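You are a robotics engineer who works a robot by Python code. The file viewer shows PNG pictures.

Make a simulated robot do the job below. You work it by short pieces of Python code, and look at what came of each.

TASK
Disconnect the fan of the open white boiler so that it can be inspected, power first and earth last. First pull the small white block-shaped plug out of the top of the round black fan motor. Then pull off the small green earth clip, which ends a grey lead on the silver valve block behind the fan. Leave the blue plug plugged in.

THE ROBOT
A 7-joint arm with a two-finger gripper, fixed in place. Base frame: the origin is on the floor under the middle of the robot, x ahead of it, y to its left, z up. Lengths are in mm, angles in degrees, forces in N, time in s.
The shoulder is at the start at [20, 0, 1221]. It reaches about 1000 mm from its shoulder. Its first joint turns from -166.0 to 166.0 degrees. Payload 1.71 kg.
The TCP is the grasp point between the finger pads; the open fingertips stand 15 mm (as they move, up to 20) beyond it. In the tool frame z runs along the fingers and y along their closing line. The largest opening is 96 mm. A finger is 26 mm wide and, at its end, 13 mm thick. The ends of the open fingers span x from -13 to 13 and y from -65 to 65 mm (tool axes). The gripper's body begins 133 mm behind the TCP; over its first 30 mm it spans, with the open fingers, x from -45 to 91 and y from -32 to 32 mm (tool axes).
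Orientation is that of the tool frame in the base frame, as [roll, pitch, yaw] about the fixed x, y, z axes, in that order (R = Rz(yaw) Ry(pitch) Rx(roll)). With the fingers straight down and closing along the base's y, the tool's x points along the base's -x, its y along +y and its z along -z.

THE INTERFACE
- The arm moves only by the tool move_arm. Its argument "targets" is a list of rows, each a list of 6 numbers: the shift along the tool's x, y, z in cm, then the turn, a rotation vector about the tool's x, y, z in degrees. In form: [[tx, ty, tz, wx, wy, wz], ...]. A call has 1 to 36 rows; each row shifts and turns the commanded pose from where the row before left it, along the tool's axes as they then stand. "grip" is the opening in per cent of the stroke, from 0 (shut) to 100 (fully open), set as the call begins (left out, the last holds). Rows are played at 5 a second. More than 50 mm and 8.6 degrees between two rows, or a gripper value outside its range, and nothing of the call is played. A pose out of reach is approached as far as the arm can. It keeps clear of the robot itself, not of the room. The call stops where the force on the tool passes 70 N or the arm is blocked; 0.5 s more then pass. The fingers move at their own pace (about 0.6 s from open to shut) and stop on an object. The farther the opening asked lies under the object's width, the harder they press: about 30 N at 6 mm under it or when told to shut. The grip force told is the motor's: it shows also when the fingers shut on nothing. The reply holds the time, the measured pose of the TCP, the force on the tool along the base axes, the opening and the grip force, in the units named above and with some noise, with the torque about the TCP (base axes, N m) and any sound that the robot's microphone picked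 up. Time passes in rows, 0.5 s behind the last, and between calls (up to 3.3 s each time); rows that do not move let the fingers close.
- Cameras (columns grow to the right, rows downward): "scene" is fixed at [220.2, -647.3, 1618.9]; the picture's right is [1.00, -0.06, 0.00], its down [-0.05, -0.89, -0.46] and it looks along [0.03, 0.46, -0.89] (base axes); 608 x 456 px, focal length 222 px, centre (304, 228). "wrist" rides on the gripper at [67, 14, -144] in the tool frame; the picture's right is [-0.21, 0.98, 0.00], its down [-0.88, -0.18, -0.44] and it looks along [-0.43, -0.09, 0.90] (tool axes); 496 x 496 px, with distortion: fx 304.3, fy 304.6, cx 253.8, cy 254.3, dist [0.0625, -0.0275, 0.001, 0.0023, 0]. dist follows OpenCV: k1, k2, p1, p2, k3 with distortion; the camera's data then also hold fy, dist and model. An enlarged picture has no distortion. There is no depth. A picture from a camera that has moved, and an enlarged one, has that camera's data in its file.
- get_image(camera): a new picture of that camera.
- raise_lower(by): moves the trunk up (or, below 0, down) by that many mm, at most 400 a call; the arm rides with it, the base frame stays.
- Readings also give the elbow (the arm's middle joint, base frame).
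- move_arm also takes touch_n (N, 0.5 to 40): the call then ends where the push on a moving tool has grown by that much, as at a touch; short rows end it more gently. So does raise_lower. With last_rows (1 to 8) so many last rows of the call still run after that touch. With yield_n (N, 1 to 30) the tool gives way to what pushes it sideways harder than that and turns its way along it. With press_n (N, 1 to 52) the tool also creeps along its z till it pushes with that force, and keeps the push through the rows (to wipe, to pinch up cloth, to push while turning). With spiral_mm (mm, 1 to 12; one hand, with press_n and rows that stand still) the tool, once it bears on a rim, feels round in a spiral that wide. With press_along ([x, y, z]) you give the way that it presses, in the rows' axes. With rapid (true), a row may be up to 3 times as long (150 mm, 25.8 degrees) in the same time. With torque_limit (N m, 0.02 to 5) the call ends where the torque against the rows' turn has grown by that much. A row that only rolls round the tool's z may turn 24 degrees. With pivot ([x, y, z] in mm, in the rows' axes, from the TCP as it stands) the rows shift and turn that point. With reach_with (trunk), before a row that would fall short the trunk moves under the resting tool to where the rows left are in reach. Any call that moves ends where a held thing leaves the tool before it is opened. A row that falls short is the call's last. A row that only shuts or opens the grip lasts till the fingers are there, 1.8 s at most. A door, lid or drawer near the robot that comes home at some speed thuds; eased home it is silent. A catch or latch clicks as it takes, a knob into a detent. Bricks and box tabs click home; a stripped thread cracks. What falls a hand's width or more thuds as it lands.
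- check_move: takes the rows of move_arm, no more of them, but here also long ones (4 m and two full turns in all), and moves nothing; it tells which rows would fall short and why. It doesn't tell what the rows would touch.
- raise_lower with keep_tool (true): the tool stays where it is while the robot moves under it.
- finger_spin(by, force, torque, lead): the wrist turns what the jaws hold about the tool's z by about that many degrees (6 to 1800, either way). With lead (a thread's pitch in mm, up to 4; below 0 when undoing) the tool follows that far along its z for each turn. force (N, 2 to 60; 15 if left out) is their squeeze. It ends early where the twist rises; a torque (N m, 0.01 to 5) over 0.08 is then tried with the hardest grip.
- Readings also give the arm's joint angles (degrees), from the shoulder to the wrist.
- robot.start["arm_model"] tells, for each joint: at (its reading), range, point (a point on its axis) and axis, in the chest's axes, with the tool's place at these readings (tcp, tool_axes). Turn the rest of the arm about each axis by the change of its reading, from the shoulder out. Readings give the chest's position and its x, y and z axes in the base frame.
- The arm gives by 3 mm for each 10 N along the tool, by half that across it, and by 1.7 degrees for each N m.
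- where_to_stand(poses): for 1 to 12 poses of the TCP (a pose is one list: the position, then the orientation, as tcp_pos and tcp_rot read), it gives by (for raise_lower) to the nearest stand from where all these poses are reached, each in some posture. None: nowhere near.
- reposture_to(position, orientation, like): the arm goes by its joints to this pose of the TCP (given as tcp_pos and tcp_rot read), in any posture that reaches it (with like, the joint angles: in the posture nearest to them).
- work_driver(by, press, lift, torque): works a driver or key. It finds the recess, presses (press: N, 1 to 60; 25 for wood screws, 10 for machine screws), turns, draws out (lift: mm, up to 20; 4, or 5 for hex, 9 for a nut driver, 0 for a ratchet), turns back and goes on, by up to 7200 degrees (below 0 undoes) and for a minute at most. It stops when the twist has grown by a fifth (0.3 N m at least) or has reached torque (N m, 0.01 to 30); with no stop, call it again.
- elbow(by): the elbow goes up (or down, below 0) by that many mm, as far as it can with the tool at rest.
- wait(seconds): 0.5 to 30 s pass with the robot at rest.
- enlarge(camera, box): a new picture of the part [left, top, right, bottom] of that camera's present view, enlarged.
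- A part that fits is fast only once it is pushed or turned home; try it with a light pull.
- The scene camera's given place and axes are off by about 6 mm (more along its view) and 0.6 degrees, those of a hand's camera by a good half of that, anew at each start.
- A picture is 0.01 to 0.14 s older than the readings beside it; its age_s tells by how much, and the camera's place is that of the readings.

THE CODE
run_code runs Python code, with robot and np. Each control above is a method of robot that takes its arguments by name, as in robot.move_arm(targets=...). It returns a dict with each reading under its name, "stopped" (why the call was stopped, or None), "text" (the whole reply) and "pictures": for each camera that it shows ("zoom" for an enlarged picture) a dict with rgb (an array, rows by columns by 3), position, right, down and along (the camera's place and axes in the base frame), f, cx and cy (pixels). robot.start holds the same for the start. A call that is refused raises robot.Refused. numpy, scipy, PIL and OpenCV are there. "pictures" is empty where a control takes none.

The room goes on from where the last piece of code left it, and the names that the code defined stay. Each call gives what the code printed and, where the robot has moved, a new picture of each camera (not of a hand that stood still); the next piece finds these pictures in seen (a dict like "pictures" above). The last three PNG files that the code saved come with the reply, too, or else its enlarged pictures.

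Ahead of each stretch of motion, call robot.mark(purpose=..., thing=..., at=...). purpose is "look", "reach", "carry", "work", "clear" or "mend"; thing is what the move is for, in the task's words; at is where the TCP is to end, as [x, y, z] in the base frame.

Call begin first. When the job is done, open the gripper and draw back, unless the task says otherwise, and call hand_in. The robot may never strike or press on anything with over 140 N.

Request:
begin()

```text
The code runs in /workdir/runs/start0.
time: 0.0
tcp_pos: [389.7, -348.9, 1307.2]
tcp_rot: [-179.9, 0.0, 180.0]
contact_force: [0.5, -0.1, 0.5]
moment: [0.0, 0.01, -0.05]
grip_width: 95.8
grasp_force: 0.0
joint angles: [44.0, 16.3, -2.0, 84.4, 1.2, 78.5, -46.1]
elbow: [129.2, -107.8, 1595.8]
trunk travel left (down, up): [-300.0, 86.0]
chest position: [19.8, -0.9, 1220.8]
chest axes: [[0.9999, -0.0004, -0.0166], [0.0004, 1.0, 0.0001], [0.0166, -0.0001, 0.9999]]
at 0 s; pictures: scene, wrist
```

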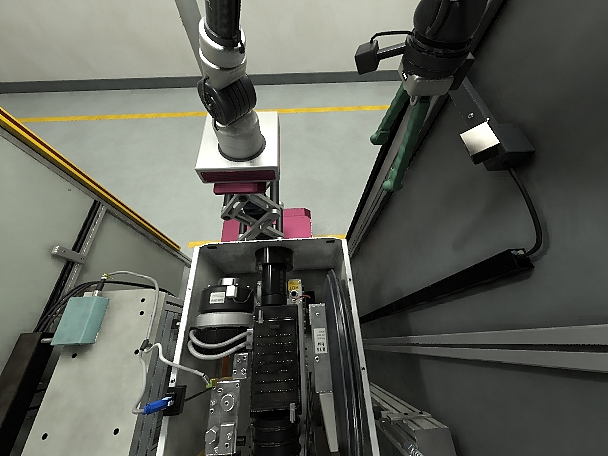

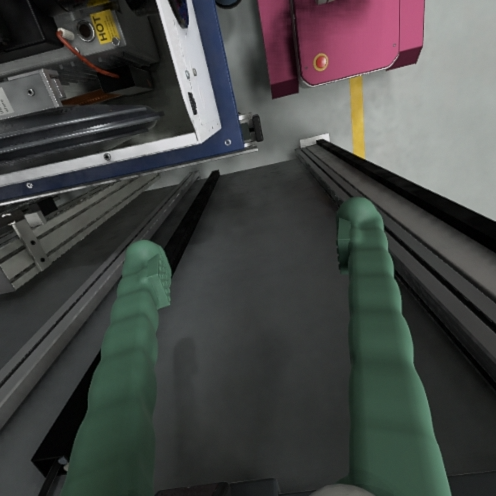

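```python
import json
from PIL import Image
print({k:(v if k not in('pictures',) else None) for k,v in robot.start.items()})
for k,v in robot.start['pictures'].items():
    print(k,{a:b for a,b in v.items() if a!='rgb'})
z1=robot.enlarge(camera='scene',box=[130,230,380,456])
z2=robot.enlarge(camera='scene',box=[180,265,280,365])
z3=robot.enlarge(camera='scene',box=[160,345,260,445])
for i,z in enumerate([z1,z2,z3]):
    p=z['pictures']['zoom']; print({a:b for a,b in p.items() if a!='rgb'},p['rgb'].shape)
    Image.fromarray(p['rgb']).save(f'z{i}.png')
```

```text
{'stopped': None, 'text': 'time: 0.0\ntcp_pos: [389.7, -348.9, 1307.2]\ntcp_rot: [-179.9, 0.0, 180.0]\ncontact_force: [0.5, -0.1, 0.5]\nmoment: [0.0, 0.01, -0.05]\ngrip_width: 95.8\ngrasp_force: 0.0\njoint angles: [44.0, 16.3, -2.0, 84.4, 1.2, 78.5, -46.1]\nelbow: [129.2, -107.8, 1595.8]\ntrunk travel left (down, up): [-300.0, 86.0]\nchest position: [19.8, -0.9, 1220.8]\nchest axes: [[0.9999, -0.0004, -0.0166], [0.0004, 1.0, 0.0001], [0.0166, -0.0001, 0.9999]]', 'time': 0.0, 'tcp_pos': [389.7, -348.9, 1307.2], 'tcp_rot': [-179.9, 0.0, 180.0], 'contact_force': [0.5, -0.1, 0.5], 'moment': [0.0, 0.01, -0.05], 'grip_width': 95.8, 'grasp_force': 0.0, 'joint angles': [44.0, 16.3, -2.0, 84.4, 1.2, 78.5, -46.1], 'elbow': [129.2, -107.8, 1595.8], 'trunk travel left (down, up)': [-300.0, 86.0], 'chest position': [19.8, -0.9, 1220.8], 'chest axes': [[0.9999, -0.0004, -0.0166], [0.0004, 1.0, 0.0001], [0.0166, -0.0001, 0.9999]], 'pictures': None, 'arm_model': {'at': [43.96, 16.34, -2.01, 84.44, 1.21, 78.55, -46.06], 'range': [[-164.0, 164.0], [-84.0, 118.0], [-147.0, 147.0], [2.0, 147.0], [-164.0, 164.0], [-115.0, 115.0], [-172.0, 172.0]], 'point': [[2.6, 0.0, -168.9], [-0.2, 0.1, 0.5], [22.3, -23.5, 116.7], [100.7, -105.2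, 377.6], [179.4, -186.4, 396.6], [336.7, -348.5, 356.3], [339.0, -348.6, 286.4]], 'axis': [[0.0166, -0.0001, -0.9999], [0.6941, 0.7198, 0.0115], [0.1866, -0.1953, 0.9628], [0.718, 0.696, 0.002], [0.6855, -0.7066, -0.1756], [0.7204, 0.6932, 0.0227], [0.0325, -0.001, -0.9995]], 'slides': [False, False, False, False, False, False, False], 'tcp': [345.1, -348.8, 99.5], 'tool_axes': [[-0.9995, 0.001, -0.0325], [0.001, 1.0, -0.001], [0.0325, -0.001, -0.9995]]}}
scene {'position': array([ 220.2, -647.3, 1618.9]), 'right': array([ 0.9982, -0.0592,  0.    ]), 'down': array([-0.0525, -0.8863, -0.4602]), 'along': array([ 0.0272,  0.4594, -0.8878]), 'f': 221.9, 'cx': 304.0, 'cy': 228.0, 'age_s': 0.081}
wrist {'position': array([ 322. , -334.8, 1451.6]), 'right': array([2.070e-01, 9.784e-01, 8.000e-04]), 'down': array([ 0.8762, -0.1857,  0.4448]), 'along': array([ 0.4354, -0.0914, -0.8956]), 'f': 304.3, 'cx': 253.8, 'cy': 254.3, 'fy': 304.6, 'dist': array([ 0.0625, -0.0275,  0.001 ,  0.0023,  0.    ]), 'model': 'radial', 'age_s': 0.074}
{'position': array([ 220.2, -647.3, 1618.9]), 'right': array([ 0.9982, -0.0592,  0.    ]), 'down': array([-0.0525, -0.8863, -0.4602]), 'along': array([ 0.0272,  0.4594, -0.8878]), 'f': 447.6, 'cx': 402.9, 'cy': -4.0, 'age_s': 0.081} (456, 608, 3)
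{'position': array([ 220.2, -647.3, 1618.9]), 'right': array([ 0.9982, -0.0592,  0.    ]), 'down': array([-0.0525, -0.8863, -0.4602]), 'along': array([ 0.0272,  0.4594, -0.8878]), 'f': 1011.7, 'cx': 641.4, 'cy': -168.7, 'age_s': 0.081} (456, 608, 3)
{'position': array([ 220.2, -647.3, 1618.9]), 'right': array([ 0.9982, -0.0592,  0.    ]), 'down': array([-0.0525, -0.8863, -0.4602]), 'along': array([ 0.0272,  0.4594, -0.8878]), 'f': 1011.7, 'cx': 732.6, 'cy': -533.5, 'age_s': 0.081} (456, 608, 3)
at 0 s; pictures: z0.png, z1.png, z2.png
```

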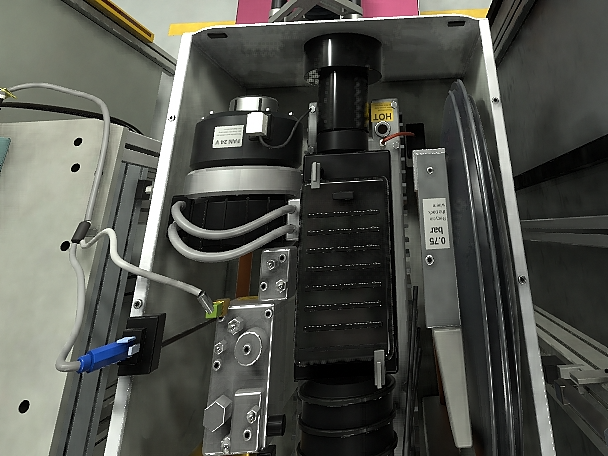

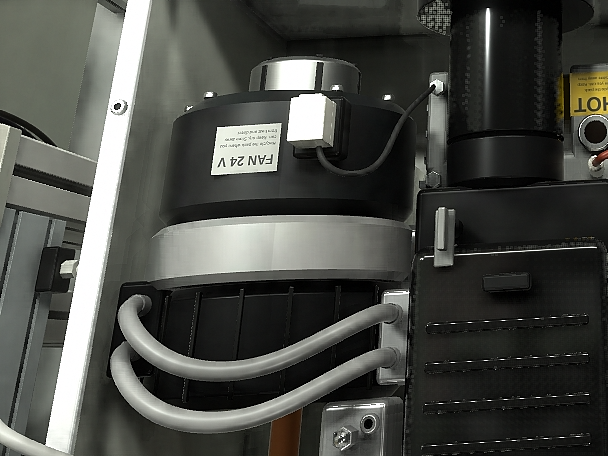

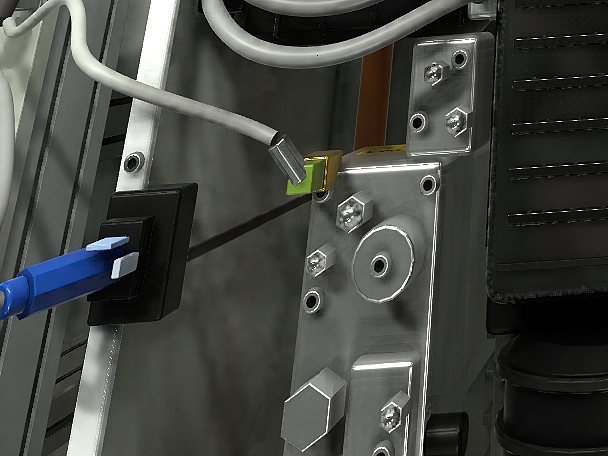

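```python
def zoom(cam,box,name,up=1):
    z=robot.enlarge(camera=cam,box=box); p=z['pictures']['zoom']
    im=Image.fromarray(p['rgb'])
    if up!=1: im=im.resize((int(im.width*up),int(im.height*up)),Image.LANCZOS)
    im.save(name+'.png'); 
    return p
sp=zoom('scene',[205,270,257,309],'a',1.5)
sg=zoom('scene',[188,362,240,401],'b',1.5)
sl=zoom('scene',[80,255,260,435],'c',1.5)
for p in (sp,sg,sl): print({a:b for a,b in p.items() if a!='rgb'})
```

```text
{'position': array([ 220.2, -647.3, 1618.9]), 'right': array([ 0.9982, -0.0592,  0.    ]), 'down': array([-0.0525, -0.8863, -0.4602]), 'along': array([ 0.0272,  0.4594, -0.8878]), 'f': 2594.0, 'cx': 1157.5, 'cy': -491.1, 'age_s': 0.081}
{'position': array([ 220.2, -647.3, 1618.9]), 'right': array([ 0.9982, -0.0592,  0.    ]), 'down': array([-0.0525, -0.8863, -0.4602]), 'along': array([ 0.0272,  0.4594, -0.8878]), 'f': 2594.0, 'cx': 1356.3, 'cy': -1566.8, 'age_s': 0.081}
{'position': array([ 220.2, -647.3, 1618.9]), 'right': array([ 0.9982, -0.0592,  0.    ]), 'down': array([-0.0525, -0.8863, -0.4602]), 'along': array([ 0.0272,  0.4594, -0.8878]), 'f': 562.0, 'cx': 643.5, 'cy': -68.4, 'age_s': 0.081}
at 0 s; pictures: a.png, b.png, c.png
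```

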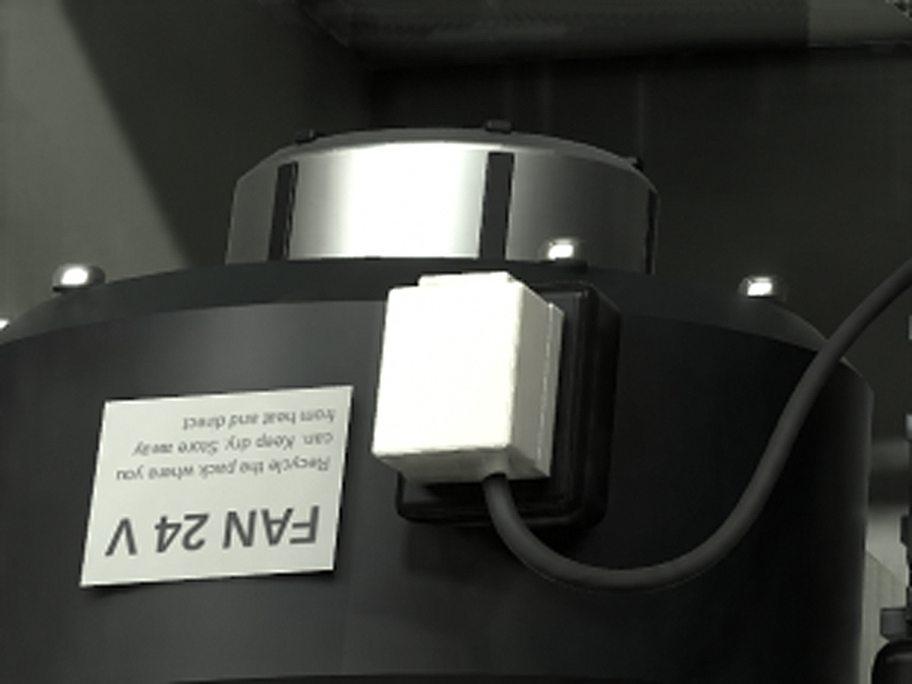

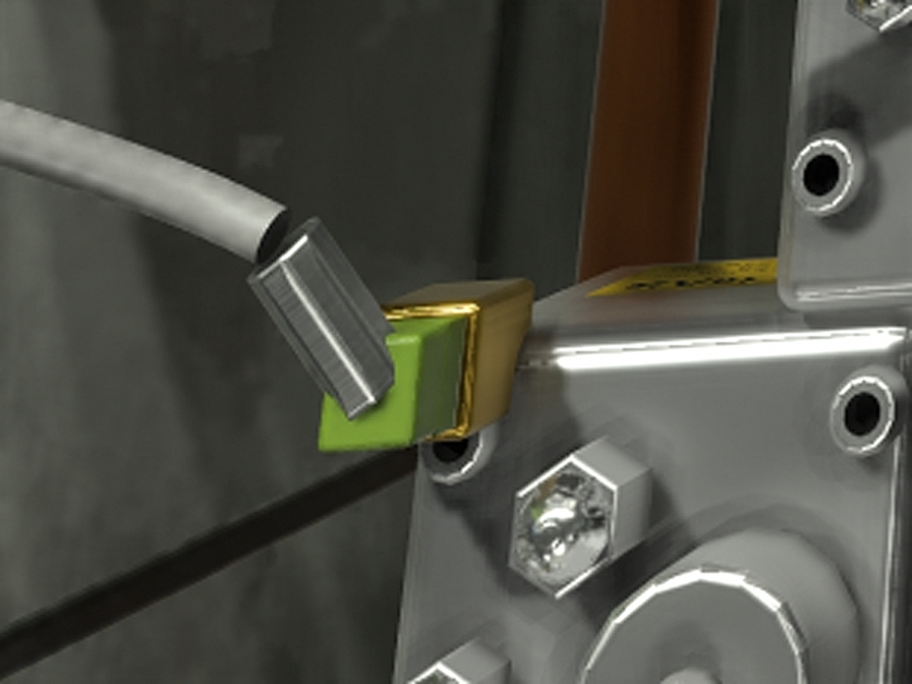

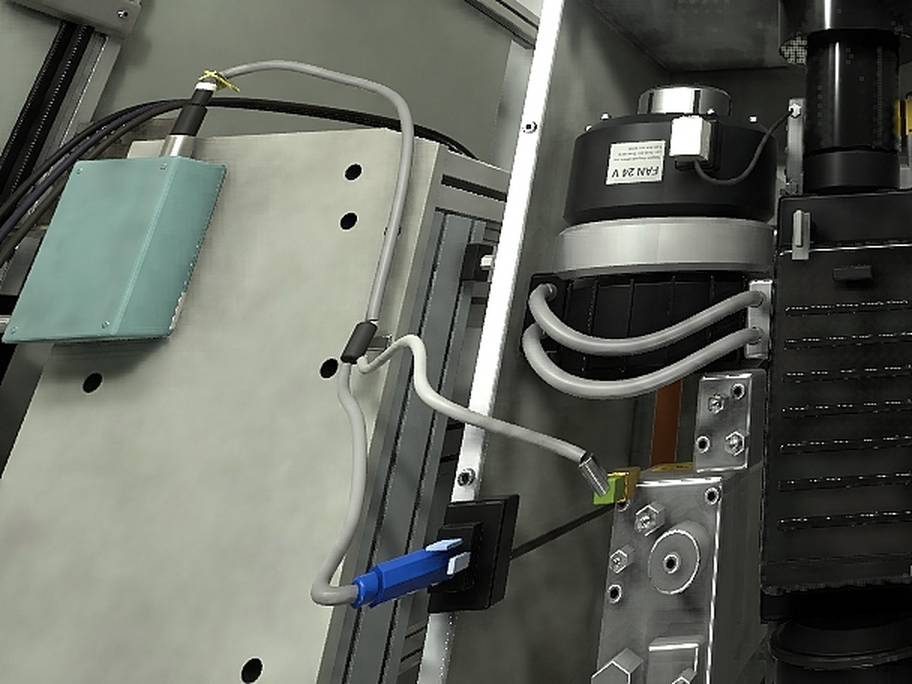

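```python
w0=zoom('wrist',[0,0,250,250],'a',1.8)
s0=zoom('scene',[270,230,380,350],'b',1.8)
for p in (w0,s0): print({a:b for a,b in p.items() if a!='rgb'},p['rgb'].shape)
```

```text
{'position': array([ 322. , -334.8, 1451.6]), 'right': array([2.070e-01, 9.784e-01, 8.000e-04]), 'down': array([ 0.8762, -0.1857,  0.4448]), 'along': array([ 0.4354, -0.0914, -0.8956]), 'f': 618.3, 'cx': 503.7, 'cy': 503.7, 'age_s': 0.074} (496, 496, 3)
{'position': array([ 220.2, -647.3, 1618.9]), 'right': array([ 0.9982, -0.0592,  0.    ]), 'down': array([-0.0525, -0.8863, -0.4602]), 'along': array([ 0.0272,  0.4594, -0.8878]), 'f': 843.1, 'cx': 224.2, 'cy': -7.6, 'age_s': 0.081} (456, 608, 3)
at 0 s; pictures: a.png, b.png
```

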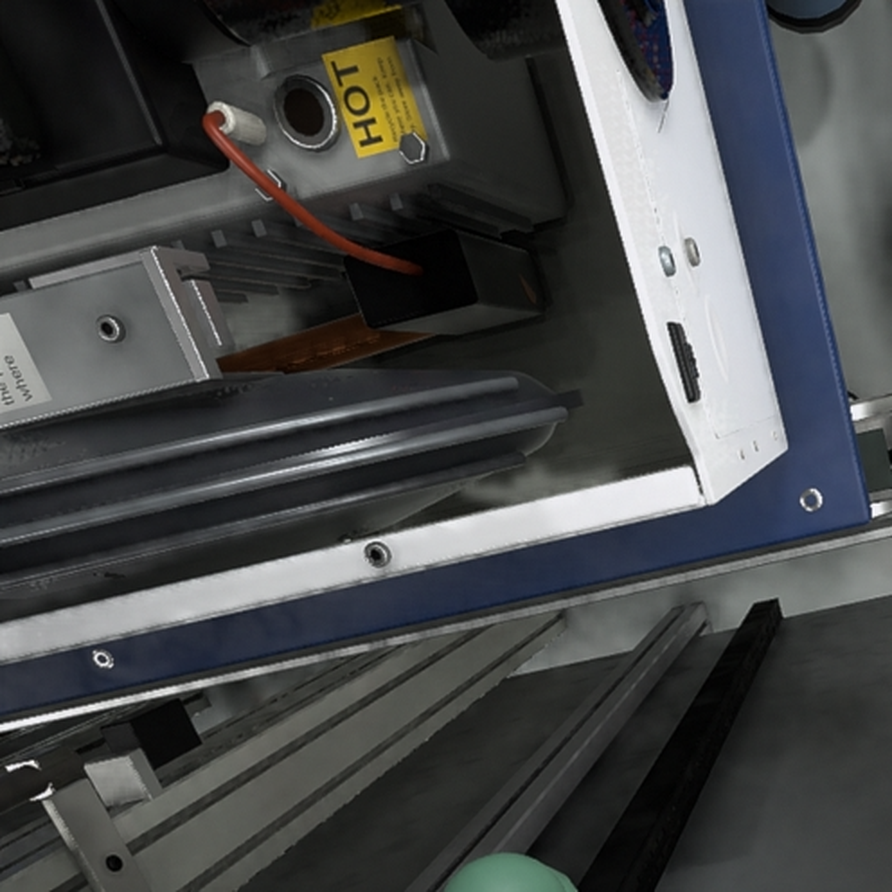

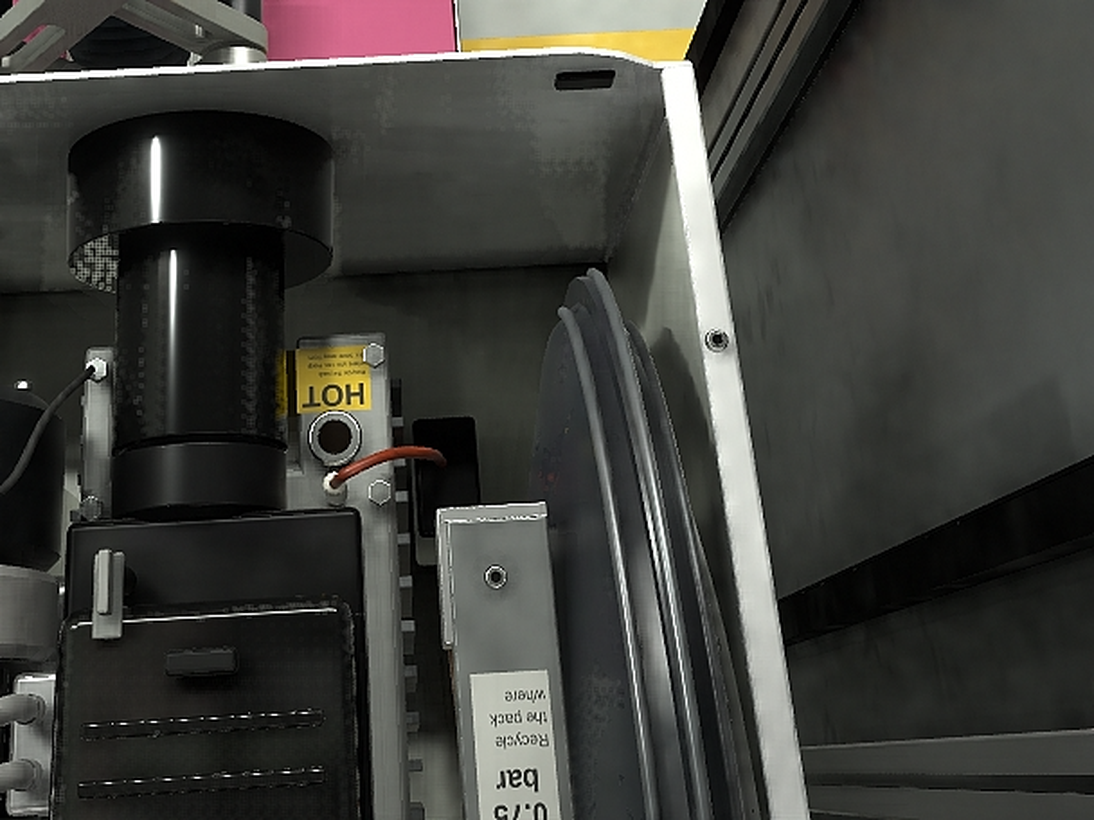

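```python
from scipy.spatial.transform import Rotation as Rot
import cv2
def ray(p,u,v,up=1):
    u=(u+0.5)/up-0.5; v=(v+0.5)/up-0.5
    if 'dist' in p and p.get('dist') is not None:
        K=np.array([[p['f'],0,p['cx']],[0,p.get('fy',p['f']),p['cy']],[0,0,1.]])
        x,y=cv2.undistortPoints(np.array([[[u,v]]],float),K,np.array(p['dist'],float))[0,0]
    else:
        x=(u-p['cx'])/p['f']; y=(v-p['cy'])/p['f']
    d=np.array(p['right'])*x+np.array(p['down'])*y+np.array(p['along'])
    return np.array(p['position'],float), d/np.linalg.norm(d)
def tri(*rays):
    A=np.zeros((3,3));b=np.zeros(3)
    for o,d in rays:
        M=np.eye(3)-np.outer(d,d);A+=M;b+=M@o
    X=np.linalg.solve(A,b)
    return X.round(1),[round(float(np.linalg.norm(np.cross(X-o,d))),1) for o,d in rays]
def atz(r,z):
    o,d=r; return (o+d*(z-o[2])/d[2]).round(1)
def proj(p,X,up=1):
    d=np.array(X,float)-p['position']; 
    x=d@p['right']/(d@p['along']); y=d@p['down']/(d@p['along'])
    if 'dist' in p and p.get('dist') is not None:
        k1,k2,p1,p2,k3=p['dist']; r2=x*x+y*y; s=1+k1*r2+k2*r2*r2+k3*r2**3
        x,y=x*s+2*p1*x*y+p2*(r2+2*x*x), y*s+p1*(r2+2*y*y)+2*p2*x*y
    return np.array([(x*p['f']+p['cx']+.5)*up-.5,(y*p.get('fy',p['f'])+p['cy']+.5)*up-.5])
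for n,a,b in [('rimscrew',(376,553),(716,339)),('glass',(306,112),(334,437)),('plate screw',(109,328),(495,576)),('hex',(414,148),(373,354)),('corner',(692,467),(664,66))]:
    print(n,tri(ray(w0,*a,1.8),ray(s0,*b,1.8)))
for z in (950,1000,1050,1100):
    print(z,atz(ray(sp,450,370,1.5),z),atz(ray(sg,370,395,1.5),z), atz(ray(sl,466,477,1.5),z),atz(ray(sl,529,127,1.5),z))
```

```text
rimscrew (array([ 341.8, -515.5, 1075.2]), [1.2, 1.2])
glass (array([ 201.4, -523.8,  978.5]), [2.9, 2.9])
plate screw (array([ 258.4, -587.4, 1041.4]), [2.2, 2.2])
hex (array([ 219.2, -490.8,  979.2]), [2.9, 2.9])
corner (array([ 338. , -407.2, 1075. ]), [1.2, 1.2])
950 [  11.5 -498.3  950. ] [ -20.8 -724.8  950. ] [-113.3 -711.   950. ] [-112.6 -482.9  950. ]
1000 [  27.1 -509.4 1000. ] [  -2.8 -719.  1000. ] [ -88.4 -706.2 1000. ] [ -87.7 -495.2 1000. ]
1050 [  42.7 -520.5 1050. ] [  15.2 -713.2 1050. ] [ -63.4 -701.5 1050. ] [ -62.8 -507.5 1050. ]
1100 [  58.3 -531.7 1100. ] [  33.2 -707.4 1100. ] [ -38.5 -696.7 1100. ] [ -37.9 -519.8 1100. ]
at 0 s; pictures: none, as the robot has not moved
```

```python
def RM(rpy): return Rot.from_euler('xyz',rpy,degrees=True)
cmd={'p':np.array(robot.start['tcp_pos'],float),'R':RM(robot.start['tcp_rot'])}
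def rows_for(poses,p0=None,R0=None):
    p=cmd['p'] if p0 is None else p0; R=cmd['R'] if R0 is None else R0
    rows=[]
    for q,Q in poses:
        t=R.inv().apply(np.array(q)-p)/10; w=(R.inv()*Q).as_rotvec(degrees=True)
        rows.append([float(x) for x in (*t,*w)]); p=np.array(q,float); R=Q
    return rows
def ease(n):
    t=np.arange(1,n+1)/n
    return 0.5*(t*t*(3-2*t))+0.5*(0.5-0.5*np.cos(np.pi*t))
def path(ctrl,R1=None,n=12,rot_end=1.0):
    P=[cmd['p']]+[np.array(c,float) for c in ctrl]
    R0=cmd['R']; R1=R0 if R1 is None else R1
    rv=(R0.inv()*R1).as_rotvec()
    def bez(s):
        Q=list(P)
        while len(Q)>1: Q=[a*(1-s)+b*s for a,b in zip(Q[:-1],Q[1:])]
        return Q[0]
    ss=np.linspace(0,1,200); pts=np.array([bez(s) for s in ss]); L=np.r_[0,np.cumsum(np.linalg.norm(np.diff(pts,axis=0),axis=1))]
    out=[]
    for e in ease(n):
        s=np.interp(e*L[-1],L,ss) if L[-1]>1e-6 else e
        out.append((bez(s),R0*Rot.from_rotvec(rv*min(1,e/rot_end))))
    return out
def show(r):
    print({k:r.get(k) for k in ('time','stopped','tcp_pos','tcp_rot','contact_force','moment','grip_width','grasp_force','joint angles')})
    extra=[l for l in r['text'].split('\n') if not l.startswith(('time','tcp_','contact_force','moment','grip_w','grasp_f','joint a','elbow','trunk','chest'))]
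    if extra: print(extra)
def go(poses,**kw):
    rows=rows_for(poses)
    r=robot.move_arm(targets=rows,**kw)
    if r['stopped']: cmd['p']=np.array(r['tcp_pos'],float); cmd['R']=RM(r['tcp_rot'])
    else: cmd['p']=np.array(poses[-1][0],float); cmd['R']=poses[-1][1]
    show(r); return r
R90=RM([180,0,90])
ps=path([[120,-480,1290],[37,-515,1140]],R90,n=19)
rows=rows_for(ps)
print(np.round([[np.linalg.norm(r[:3])*10,np.linalg.norm(r[3:])] for r in rows],1).T)
print(robot.check_move(targets=rows)['text'])
print(robot.where_to_stand(poses=[[37,-515,1140,180,0,90],[37,-515,1020,180,0,90],[8,-715,1020,180,0,90],[8,-715,1140,180,0,90]])['text'])
```

```text
[[ 3.3  9.5 15.3 20.4 24.9 28.7 31.7 33.8 35.2 35.6 35.2 33.8 31.7 28.7
  24.9 20.4 15.3  9.5  3.3]
 [ 0.7  1.9  3.1  4.2  5.1  5.9  6.5  6.9  7.2  7.3  7.2  6.9  6.5  5.9
   5.1  4.2  3.1  1.9  0.7]]
every row is in reach
by: None
at 0 s; pictures: scene, wrist
```

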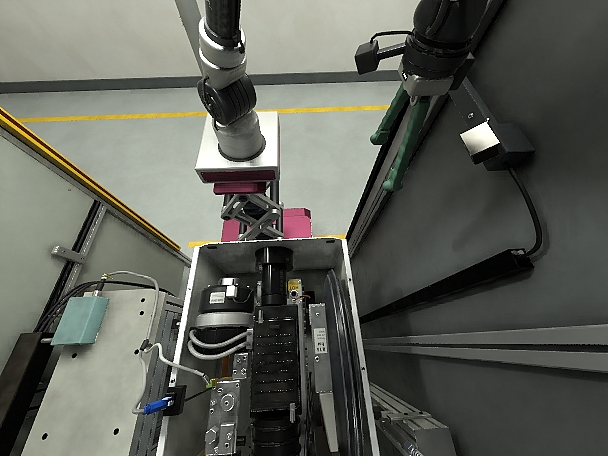

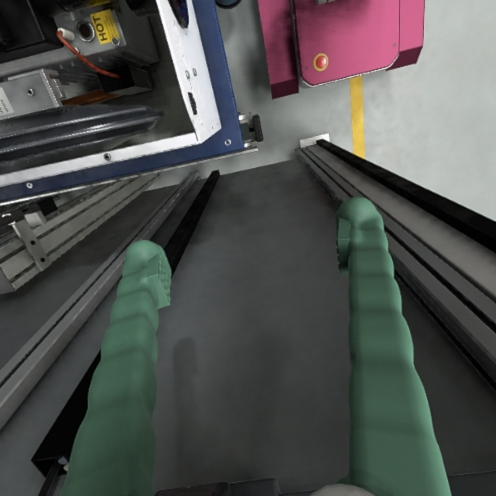

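```python
for ps_ in [[37,-515,1140,180,0,90],[37,-515,1020,180,0,90],[8,-715,1020,180,0,90],[8,-715,1140,180,0,90],[8,-715,1080,180,0,90]]:
    print(ps_,robot.where_to_stand(poses=[ps_])['text'])
for tgt in ([37,-515,1020],[8,-715,1020],[8,-715,1080],[8,-715,1140]):
    print(tgt,robot.check_move(targets=rows_for([ps[-1],(np.array(tgt,float),R90)]))['text'])
```

```text
[37, -515, 1140, 180, 0, 90] by: 0.0
[37, -515, 1020, 180, 0, 90] by: 0.0
[8, -715, 1020, 180, 0, 90] by: None
[8, -715, 1140, 180, 0, 90] by: None
[8, -715, 1080, 180, 0, 90] by: None
[37, -515, 1020] every row is in reach
[8, -715, 1020] every row is in reach
[8, -715, 1080] every row is in reach
[8, -715, 1140] every row is in reach
at 0 s; pictures: scene, wrist
```

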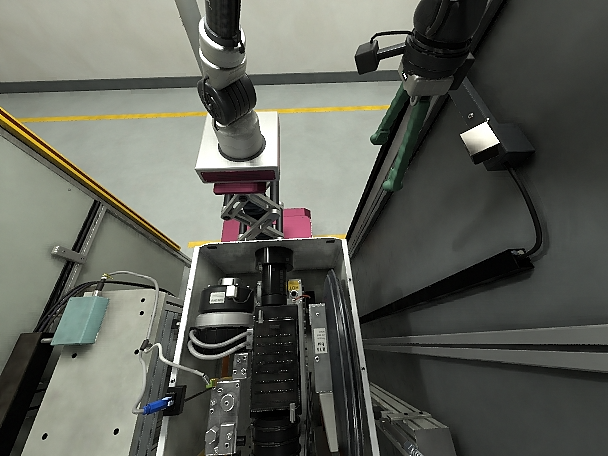

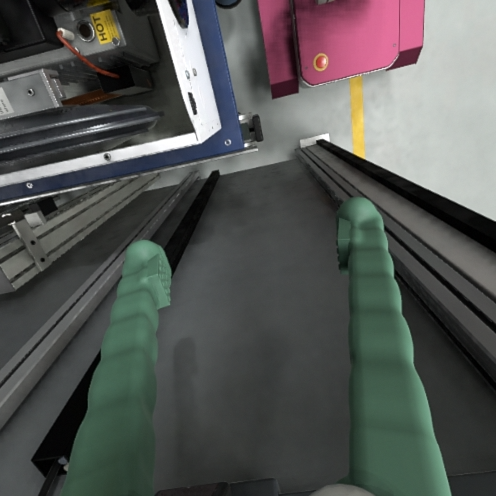

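```python
robot.mark(purpose='reach',thing='white fan plug',at=[37,-515,1140])
r=go(ps,grip=46)
h1=r['pictures'].get('wrist')
h1w=zoom('wrist',[200,140,310,250],'a',1.8)
h1g=zoom('wrist',[200,300,340,440],'b',1.8)
for p in (h1w,h1g): print({a:b for a,b in p.items() if a!='rgb'},p['rgb'].shape)
```

```text
{'time': 5.0, 'stopped': None, 'tcp_pos': [32.0, -512.9, 1139.9], 'tcp_rot': [-180.0, 0.1, 90.0], 'contact_force': [-0.8, 0.5, -0.6], 'moment': [-0.02, 0.0, -0.01], 'grip_width': 44.3, 'grasp_force': 0.0, 'joint angles': [71.6, 29.0, -26.9, 98.9, 16.5, 56.0, -15.0]}
["joints allow a turn about the tool's z of: [220.0, -230.0]"]
{'position': array([  47.5, -444.1, 1282.2]), 'right': array([ 0.9785, -0.2059,  0.0011]), 'down': array([-0.1847, -0.876 ,  0.4456]), 'along': array([-0.0908, -0.4363, -0.8952]), 'f': 1374.6, 'cx': 242.7, 'cy': 513.7, 'age_s': 0.076} (496, 496, 3)
{'position': array([  47.5, -444.1, 1282.2]), 'right': array([ 0.9785, -0.2059,  0.0011]), 'down': array([-0.1847, -0.876 ,  0.4456]), 'along': array([-0.0908, -0.4363, -0.8952]), 'f': 1084.4, 'cx': 191.1, 'cy': -156.6, 'age_s': 0.076} (496, 496, 3)
at 5 s; pictures: scene, wrist, a.png, b.png
```

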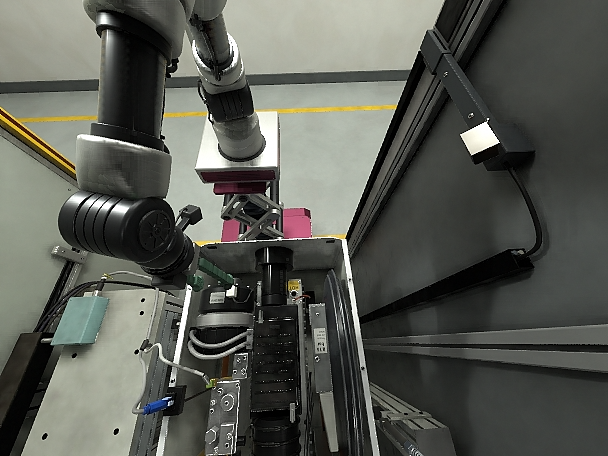

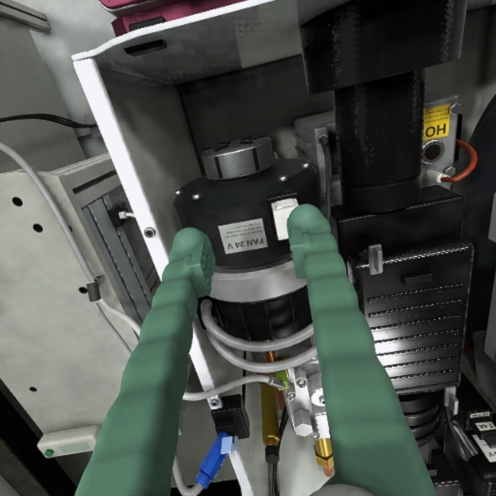

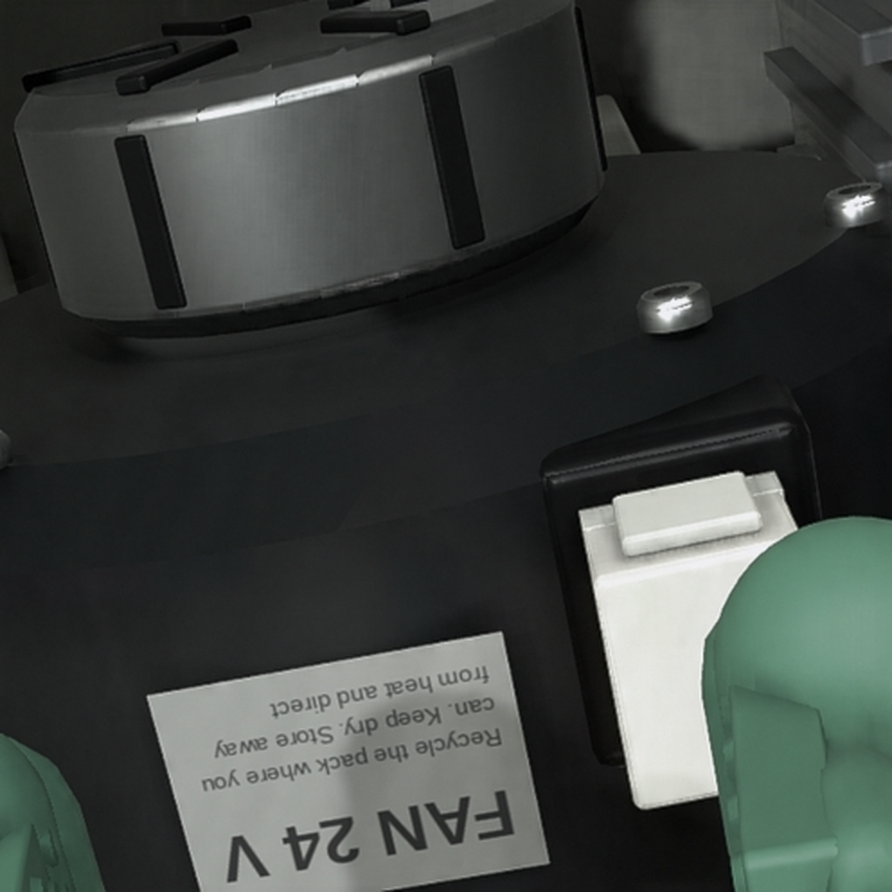

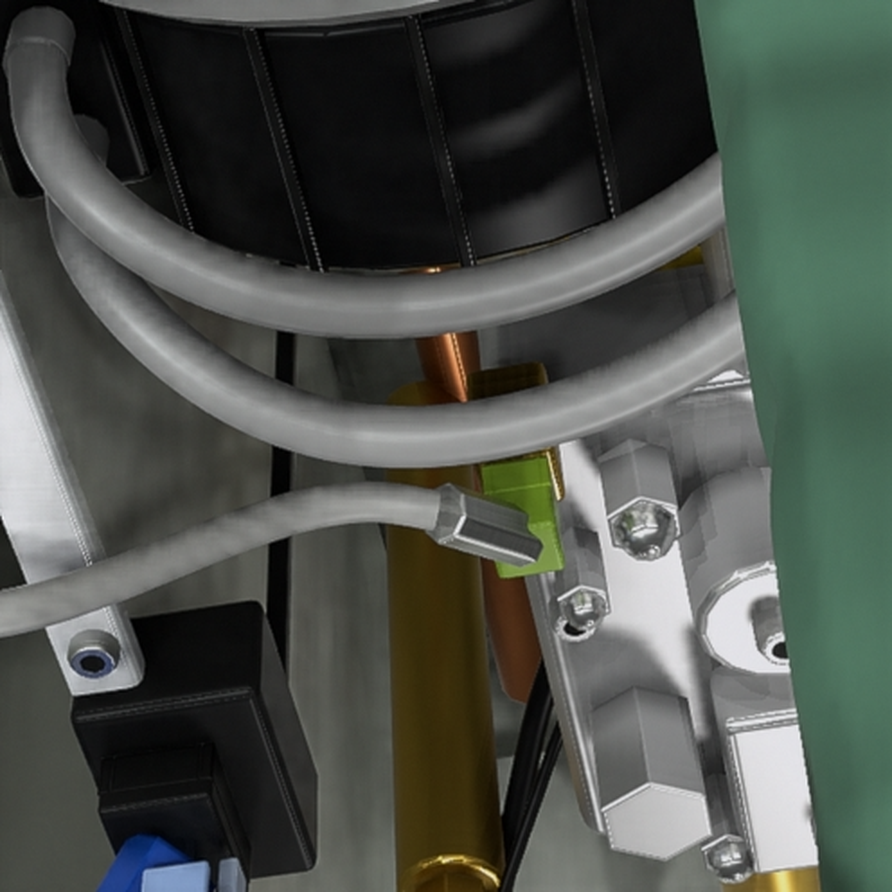

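```python
pairs=[('plug top +y -x',(597,585),(388,291)),('plug top -y -x',(637,808),(373,455)),('label +y -x',(148,695),(106,403)),('label +y +x',(502,632),(352,386)),('label -y +x',(549,863),(333,570)),('screw',(674,300),(562,246))]
for n,a,b in pairs: print(n,tri(ray(h1w,*a,1.8),ray(sp,*b,1.5)))
pairs=[('clip top -y -x',(499,577),(319,449)),('clip top -y +x',(563,570),(411,447)),('hex',(643,527),(563,527)),('ferrule top',(447,512),(284,250))]
for n,a,b in pairs: print(n,tri(ray(h1g,*a,1.8),ray(sg,*b,1.5)))
print('rimscrew2',tri(ray(h1g,93,661,1.8),ray(sl,466,477,1.5)))
print('rimscrew1',tri(ray(h1,150,233),ray(sl,529,127,1.5)))
print('glass',tri(ray(h1,432,153),ray(s0,334,437,1.8)),tri(ray(h1,432,153),ray(w0,306,112,1.8)))
print(r['text'])
h1f=zoom('wrist',[160,170,350,360],'a',1.8)
s1=zoom('scene',[185,255,265,315],'b',1.5)
```

```text
plug top +y -x (array([  44.9, -515. , 1080.1]), [2.5, 2.5])
plug top -y -x (array([  44.7, -536.7, 1078.8]), [2.4, 2.4])
label +y -x (array([ 4.0000e-01, -5.2380e+02,  1.0595e+03]), [2.5, 2.5])
label +y +x (array([  35.3, -523.7, 1062.3]), [2.4, 2.4])
label -y +x (array([  35.1, -548.5, 1061.5]), [2.4, 2.4])
screw (array([  57.4, -500.9, 1043.8]), [2.2, 2.2])
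clip top -y -x (array([  14.5, -716.9, 1055.8]), [2.5, 2.5])
clip top -y +x (array([  25.3, -717.4, 1055.9]), [2.4, 2.4])
hex (array([  39.3, -728.3, 1040.4]), [2.4, 2.4])
ferrule top (array([   9.2, -696.4, 1059.4]), [2.7, 2.7])
rimscrew2 (array([ -48.2, -698.9, 1075.3]), [2.4, 2.4])
Traceback (most recent call last):
  File "code8", line 6, in <module>
    print('rimscrew1',tri(ray(h1,150,233),ray(sl,529,127,1.5)))
                          ~~~^^^^^^^^^^^^
  File "code4", line 5, in ray
    if 'dist' in p and p.get('dist') is not None:
       ^^^^^^^^^^^
TypeError: argument of type 'NoneType' is not iterable
at 5 s; pictures: none, as the robot has not moved
```

```python
h1=seen['wrist'] if 'wrist' in seen else robot.get_image(camera='wrist')['pictures']['wrist']
print({a:b for a,b in h1.items() if a!='rgb'})
print('rimscrew1',tri(ray(h1,150,233),ray(sl,529,127,1.5)))
print('glass',tri(ray(h1,432,153),ray(s0,334,437,1.8)),tri(ray(h1,432,153),ray(w0,306,112,1.8)))
print(r['text'])
h1f=zoom('wrist',[160,170,350,360],'a',1.8)
s1=zoom('scene',[185,255,265,315],'b',1.5)
h1h=zoom('wrist',[400,90,490,180],'c',1.8)
```

```text
{'position': array([  47.5, -444.1, 1282.2]), 'right': array([ 0.9785, -0.2059,  0.0011]), 'down': array([-0.1847, -0.876 ,  0.4456]), 'along': array([-0.0908, -0.4363, -0.8952]), 'f': 304.3, 'cx': 253.8, 'cy': 254.3, 'fy': 304.6, 'dist': array([ 0.0625, -0.0275,  0.001 ,  0.0023,  0.    ]), 'model': 'radial', 'age_s': 0.076}
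rimscrew1 (array([ -47.8, -513.4, 1073.8]), [2.8, 2.8])
glass (array([ 199.4, -522.6,  981.6]), [1.0, 1.0]) (array([ 203.4, -524.5,  976. ]), [1.1, 1.1])
time: 5.0
tcp_pos: [32.0, -512.9, 1139.9]
tcp_rot: [-180.0, 0.1, 90.0]
contact_force: [-0.8, 0.5, -0.6]
moment: [-0.02, 0.0, -0.01]
grip_width: 44.3
grasp_force: 0.0
joint angles: [71.6, 29.0, -26.9, 98.9, 16.5, 56.0, -15.0]
elbow: [71.6, -221.1, 1557.8]
joints allow a turn about the tool's z of: [220.0, -230.0]
trunk travel left (down, up): [-300.0, 86.0]
chest position: [19.6, -0.8, 1220.8]
chest axes: [[0.9999, 0.0003, -0.0163], [-0.0003, 1.0, 0.0], [0.0163, 0.0, 0.9999]]
at 5 s; pictures: a.png, b.png, c.png
```

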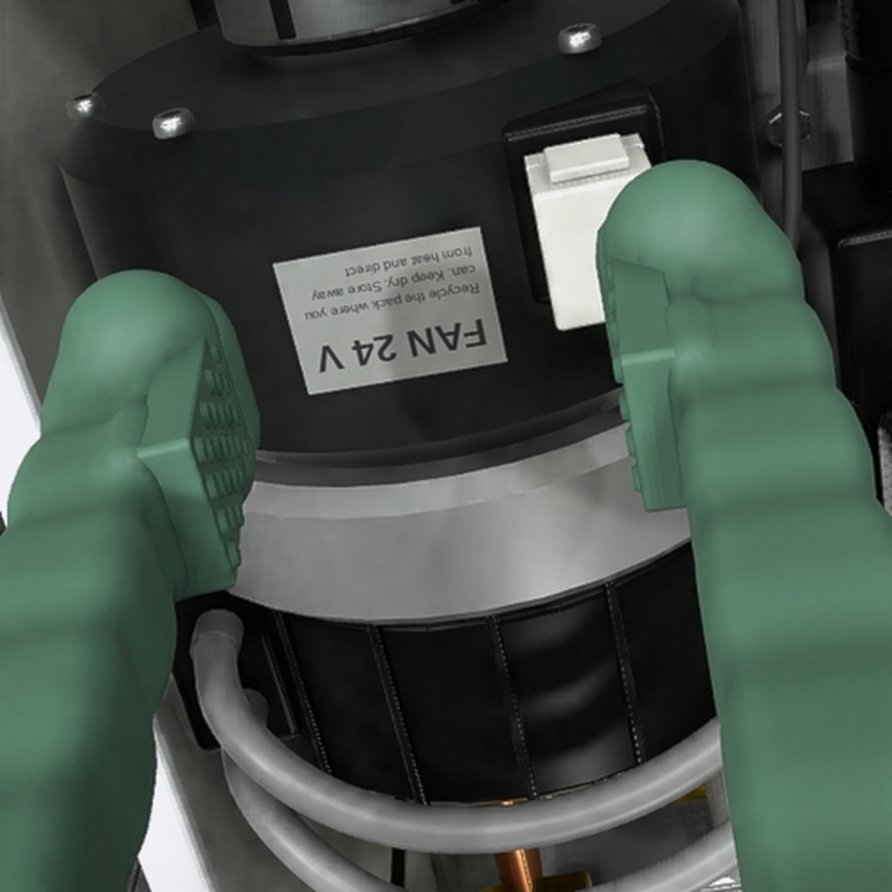

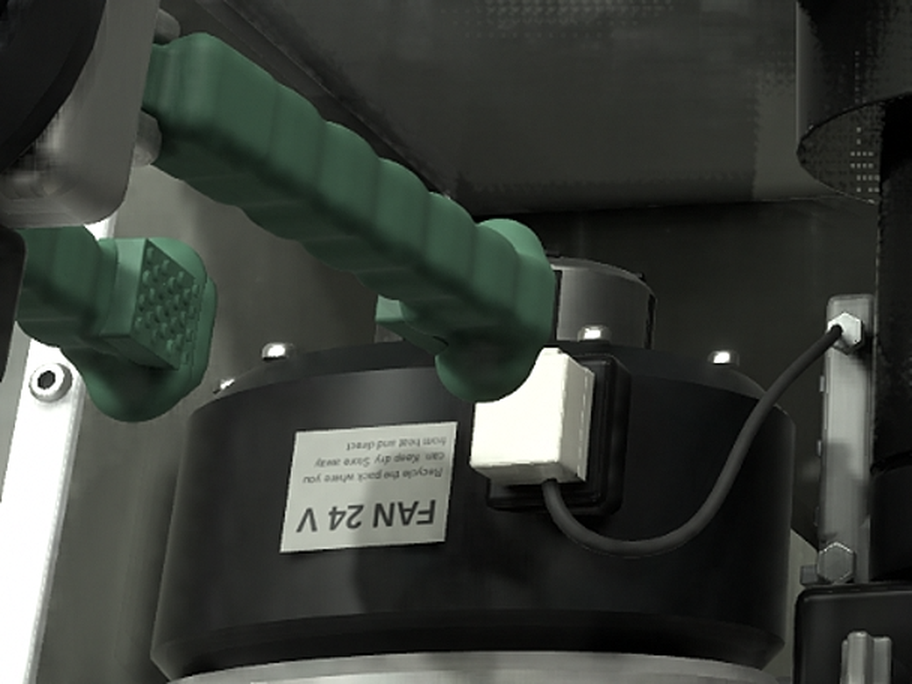

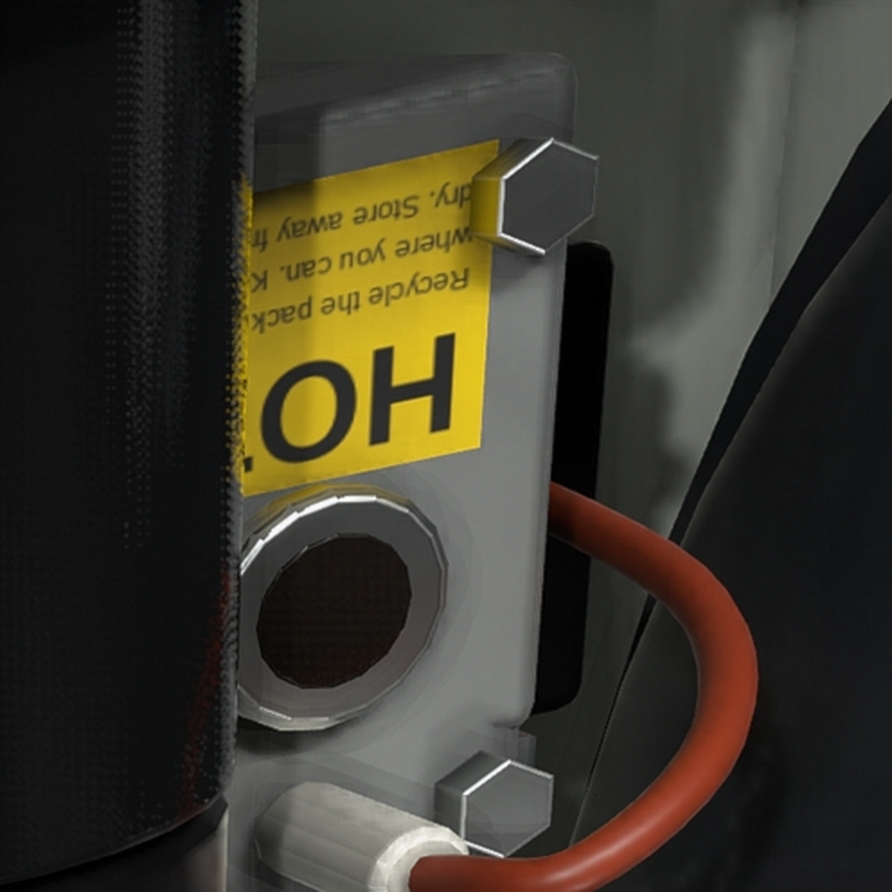

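```python
T1p=np.array(r['tcp_pos']);T1R=RM(r['tcp_rot'])
def intool(X,p=None,R=None): return ((T1R if R is None else R).inv().apply(np.array(X)-(T1p if p is None else p))).round(1)
for n,a,b in [('+y wrist',(190,445),(147,240)),('-y wrist',(232,585),(133,337)),('+y tip',(207,340),(194,275))]:
    X,e=tri(ray(h1f,*a,1.8),ray(s1,*b,1.5)); print(n,X,e,intool(X))
# pad corners on planes y_tool=+-22
def onplane_tool(rr,ax,val):
    o,d=rr; o=T1R.inv().apply(o-T1p); d=T1R.inv().apply(d); return (o+d*(val-o[ax])/d[ax]).round(1)
for n,a in [('L+w',(190,445)),('L-w',(232,585)),('R+w',(622,357)),('R-w',(646,512))]:
    print(n,[onplane_tool(ray(h1f,*a,1.8),2,z) for z in (-15,-10,-5)])
# plug from scene at z=1079.5
for n,b in [('+y-x',(388,291)),('-y-x',(373,455)),('-y+x',(508,448)),('+y+x',(520,283))]:
    print(n,atz(ray(sp,*b,1.5),1079.5))
def atax(rr,ax,val):
    o,d=rr; return (o+d*(val-o[ax])/d[ax]).round(1)
c=atz(ray(sp,508,448,1.5),1079.5)
print('plug bottom -y+x',atax(ray(sp,551,478,1.5),0,c[0]))
for b in [(398,515),(583,507),(595,287)]: print('socket',atz(ray(sp,*b,1.5),1063))
print(tri(ray(h1w,581,512,1.8),ray(sp,432,326,1.5)), atax(ray(h1w,581,512,1.8),1,-513))
```

```text
+y wrist [   5.6 -507.7 1153.7] [2.7, 2.7] [  5.2 -26.4 -13.8]
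-y wrist [   5.2 -525.5 1152.7] [2.4, 2.4] [-12.6 -26.8 -12.8]
+y tip [   3.7 -507.3 1127.7] [2.7, 2.7] [  5.6 -28.3  12.2]
L+w [array([  6.7, -23.3, -15. ]), array([  4.3, -24.8, -10. ]), array([  1.9, -26.4,  -5. ])]
L-w [array([-10.4, -23.7, -15. ]), array([-13.5, -25.2, -10. ]), array([-16.6, -26.8,  -5. ])]
R+w [array([  7.4,  20.7, -15. ]), array([  5. ,  20.9, -10. ]), array([ 2.6, 21.1, -5. ])]
R-w [array([-10.5,  20.4, -15. ]), array([-13.6,  20.6, -10. ]), array([-16.7,  20.8,  -5. ])]
+y-x [  42.4 -515.9 1079.5]
-y-x [  42.6 -537.8 1079.5]
-y+x [  60.7 -538.  1079.5]
+y+x [  60.5 -515.9 1079.5]
plug bottom -y+x [  60.7 -538.1 1058. ]
socket [  41.4 -542.8 1063. ]
socket [  66.8 -543.2 1063. ]
socket [  66.2 -513.  1063. ]
(array([  44.6, -515. , 1058.8]), [2.5, 2.5]) [  46.8 -513.  1061. ]
at 5 s; pictures: none, as the robot has not moved
```

```python
from scipy.optimize import least_squares
# observations: (name, kind, pic, u, v, up)
obs=[]
def add(n,*lst):
    for kind,p,uv,up in lst: obs.append((n,kind,p,np.array(uv,float),up))
for n,a,b in [('rimscrew',(376,553),(716,339)),('glass',(306,112),(334,437)),('plate screw',(109,328),(495,576)),('hexH',(414,148),(373,354)),('corner',(692,467),(664,66))]:
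    add(n,('w',w0,a,1.8),('s',s0,b,1.8))
add('glass',('w',h1h,(337,610),1.8)); add('hexH',('w',h1h,(549,196),1.8))
for n,a,b in [('p+-',(597,585),(388,291)),('p--',(637,808),(373,455)),('l+-',(148,695),(106,403)),('l++',(502,632),(352,386)),('l-+',(549,863),(333,570)),('screw',(674,300),(562,246))]:
    add(n,('w',h1w,a,1.8),('s',sp,b,1.5))
for n,a,b in [('c--',(499,577),(319,449)),('c-+',(563,570),(411,447)),('hex',(643,527),(563,527))]:
    add(n,('w',h1g,a,1.8),('s',sg,b,1.5))
add('rs2',('w',h1g,(93,661),1.8),('s',sl,(466,477),1.5))
add('rs1',('w',h1,(150,233),1),('s',sl,(529,127),1.5))
# pad obs: (kind,pic,uv,up,sx,sy,end,tcp_p,tcp_R,width)
pad=[]
for a,sx,sy in [((190,445),1,-1),((232,585),-1,-1),((622,357),1,1),((646,512),-1,1)]:
    pad.append(('w',h1f,np.array(a,float),1.8,sx,sy,-1,T1p,T1R,44.3))
for a,sx,e in [((147,240),1,-1),((133,337),-1,-1),((194,275),1,1),((181,370),-1,1)]:
    pad.append(('s',s1,np.array(a,float),1.5,sx,-1,e,T1p,T1R,44.3))
def corr(p,kind,x):
    e=x[:6] if kind=='w' else x[6:12]
    M=np.array([p['right'],p['down'],p['along']]).T
    q=dict(p); q['position']=np.array(p['position'])+M@e[:3]
    M2=M@Rot.from_rotvec(e[3:],degrees=True).as_matrix()
    q['right'],q['down'],q['along']=M2.T
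    return q
def solve():
    names=sorted({o[0] for o in obs})
    X0=[tri(*[ray(o[2],*o[3],o[4]) for o in obs if o[0]==n])[0] for n in names]
    def res(x):
        out=list(x[:12]/np.array([2,2,2,.2,.2,.2,3.5,3.5,5,.35,.35,.35]))
        hw,zc,hl,dy=x[12:16]
        out+=[(hw-9)/1,zc/1.5,(hl-13)/2,dy/1.5]
        for n,k,p,uv,up in obs:
            X=x[16+3*names.index(n):][:3]; q=corr(p,k,x)
            dist=np.linalg.norm(X-q['position'])
            s=np.hypot(1.5,0.4*p['f']*up/dist)
            out+=list((proj(q,X,up)-uv)/s)
        for k,p,uv,up,sx,sy,e,tp,tR,w in pad:
            X=tp+tR.apply([sx*hw,sy*(w/2+dy),zc+e*hl]); q=corr(p,k,x)
            dist=np.linalg.norm(X-q['position'])
            s=np.hypot(2,0.3*p['f']*up/dist)
            out+=list((proj(q,X,up)-uv)/s)
        return np.array(out)
    x0=np.r_[np.zeros(12),9,0,13,0,np.ravel(X0)]
    s=least_squares(res,x0)
    print('cost',s.cost,'cam',s.x[:12].round(2),'pad',s.x[12:16].round(2))
    pts={n:s.x[16+3*i:][:3].round(1) for i,n in enumerate(names)}
    return s.x,pts
xx,pts=solve(); 
for k,v in pts.items(): print(k,v)
spc=corr(sp,'s',xx); zt=(pts['p+-'][2]+pts['p--'][2])/2
cs=np.array([atz(ray(spc,*b,1.5),zt) for b in [(388,291),(373,455),(508,448),(520,283)]]);print(cs,cs.mean(0))
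```

```text
cost 11.759349437375171 cam [ 0.73 -2.25  0.28  0.16  0.16  0.2  -0.17 -1.08 12.44  0.03  0.26  0.03] pad [ 8.8  -1.6  11.31 -0.02]
c-+ [  29.6 -709.  1057.9]
c-- [  19.1 -708.6 1057.8]
corner [ 337.  -404.6 1074.7]
glass [ 202.6 -518.7  982.4]
hex [  43.3 -719.9 1042.6]
hexH [ 219.9 -486.5  981.8]
l++ [  39.5 -519.9 1062.2]
l+- [   5.3 -519.7 1060.2]
l-+ [  39.3 -544.2 1062. ]
p+- [  48.8 -511.4 1079.5]
p-- [  48.7 -532.7 1078.8]
plate screw [ 258.3 -581.6 1044.5]
rimscrew [ 340.3 -511.5 1076.6]
rs1 [ -41.3 -509.3 1076. ]
rs2 [ -42.2 -690.3 1077.1]
screw [  61.3 -497.4 1042.8]
[[  48.6 -511.3 1079.2]
 [  48.8 -532.8 1079.2]
 [  66.5 -533.  1079.2]
 [  66.3 -511.3 1079.2]] [  57.55 -522.1  1079.2 ]
at 5 s; pictures: none, as the robot has not moved
```

```python
cmd['p']=T1p.copy(); cmd['R']=R90
robot.mark(purpose='reach',thing='white fan plug',at=[57,-522.5,1084])
r=go(path([[57,-522.5,1130],[57,-522.5,1115],[57,-522.5,1084]],n=8),grip=38,touch_n=8)
T2p=np.array(r['tcp_pos']);T2R=RM(r['tcp_rot'])
h2=zoom('wrist',[190,190,320,320],'a',1.8)
s2=zoom('scene',[200,265,260,310],'b',1.5)
```

```text
{'time': 8.7, 'stopped': "stopped in row 8: the force on the tool changed by as much as was asked; the commanded pose now lies on the row's line, as far along as the tool got", 'tcp_pos': [58.2, -522.0, 1085.9], 'tcp_rot': [-179.9, 0.1, 90.0], 'contact_force': [0.4, 0.6, 1.5], 'moment': [-0.01, 0.04, -0.03], 'grip_width': 36.6, 'grasp_force': 0.1, 'joint angles': [70.7, 34.0, -24.6, 100.0, 18.9, 49.9, -13.9]}
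["joints allow a turn about the tool's z of: [220.0, -230.0]", "stopped in row 8: the force on the tool changed by as much as was asked; the commanded pose now lies on the row's line, as far along as the tool got"]
at 9 s; pictures: scene, wrist, a.png, b.png
```

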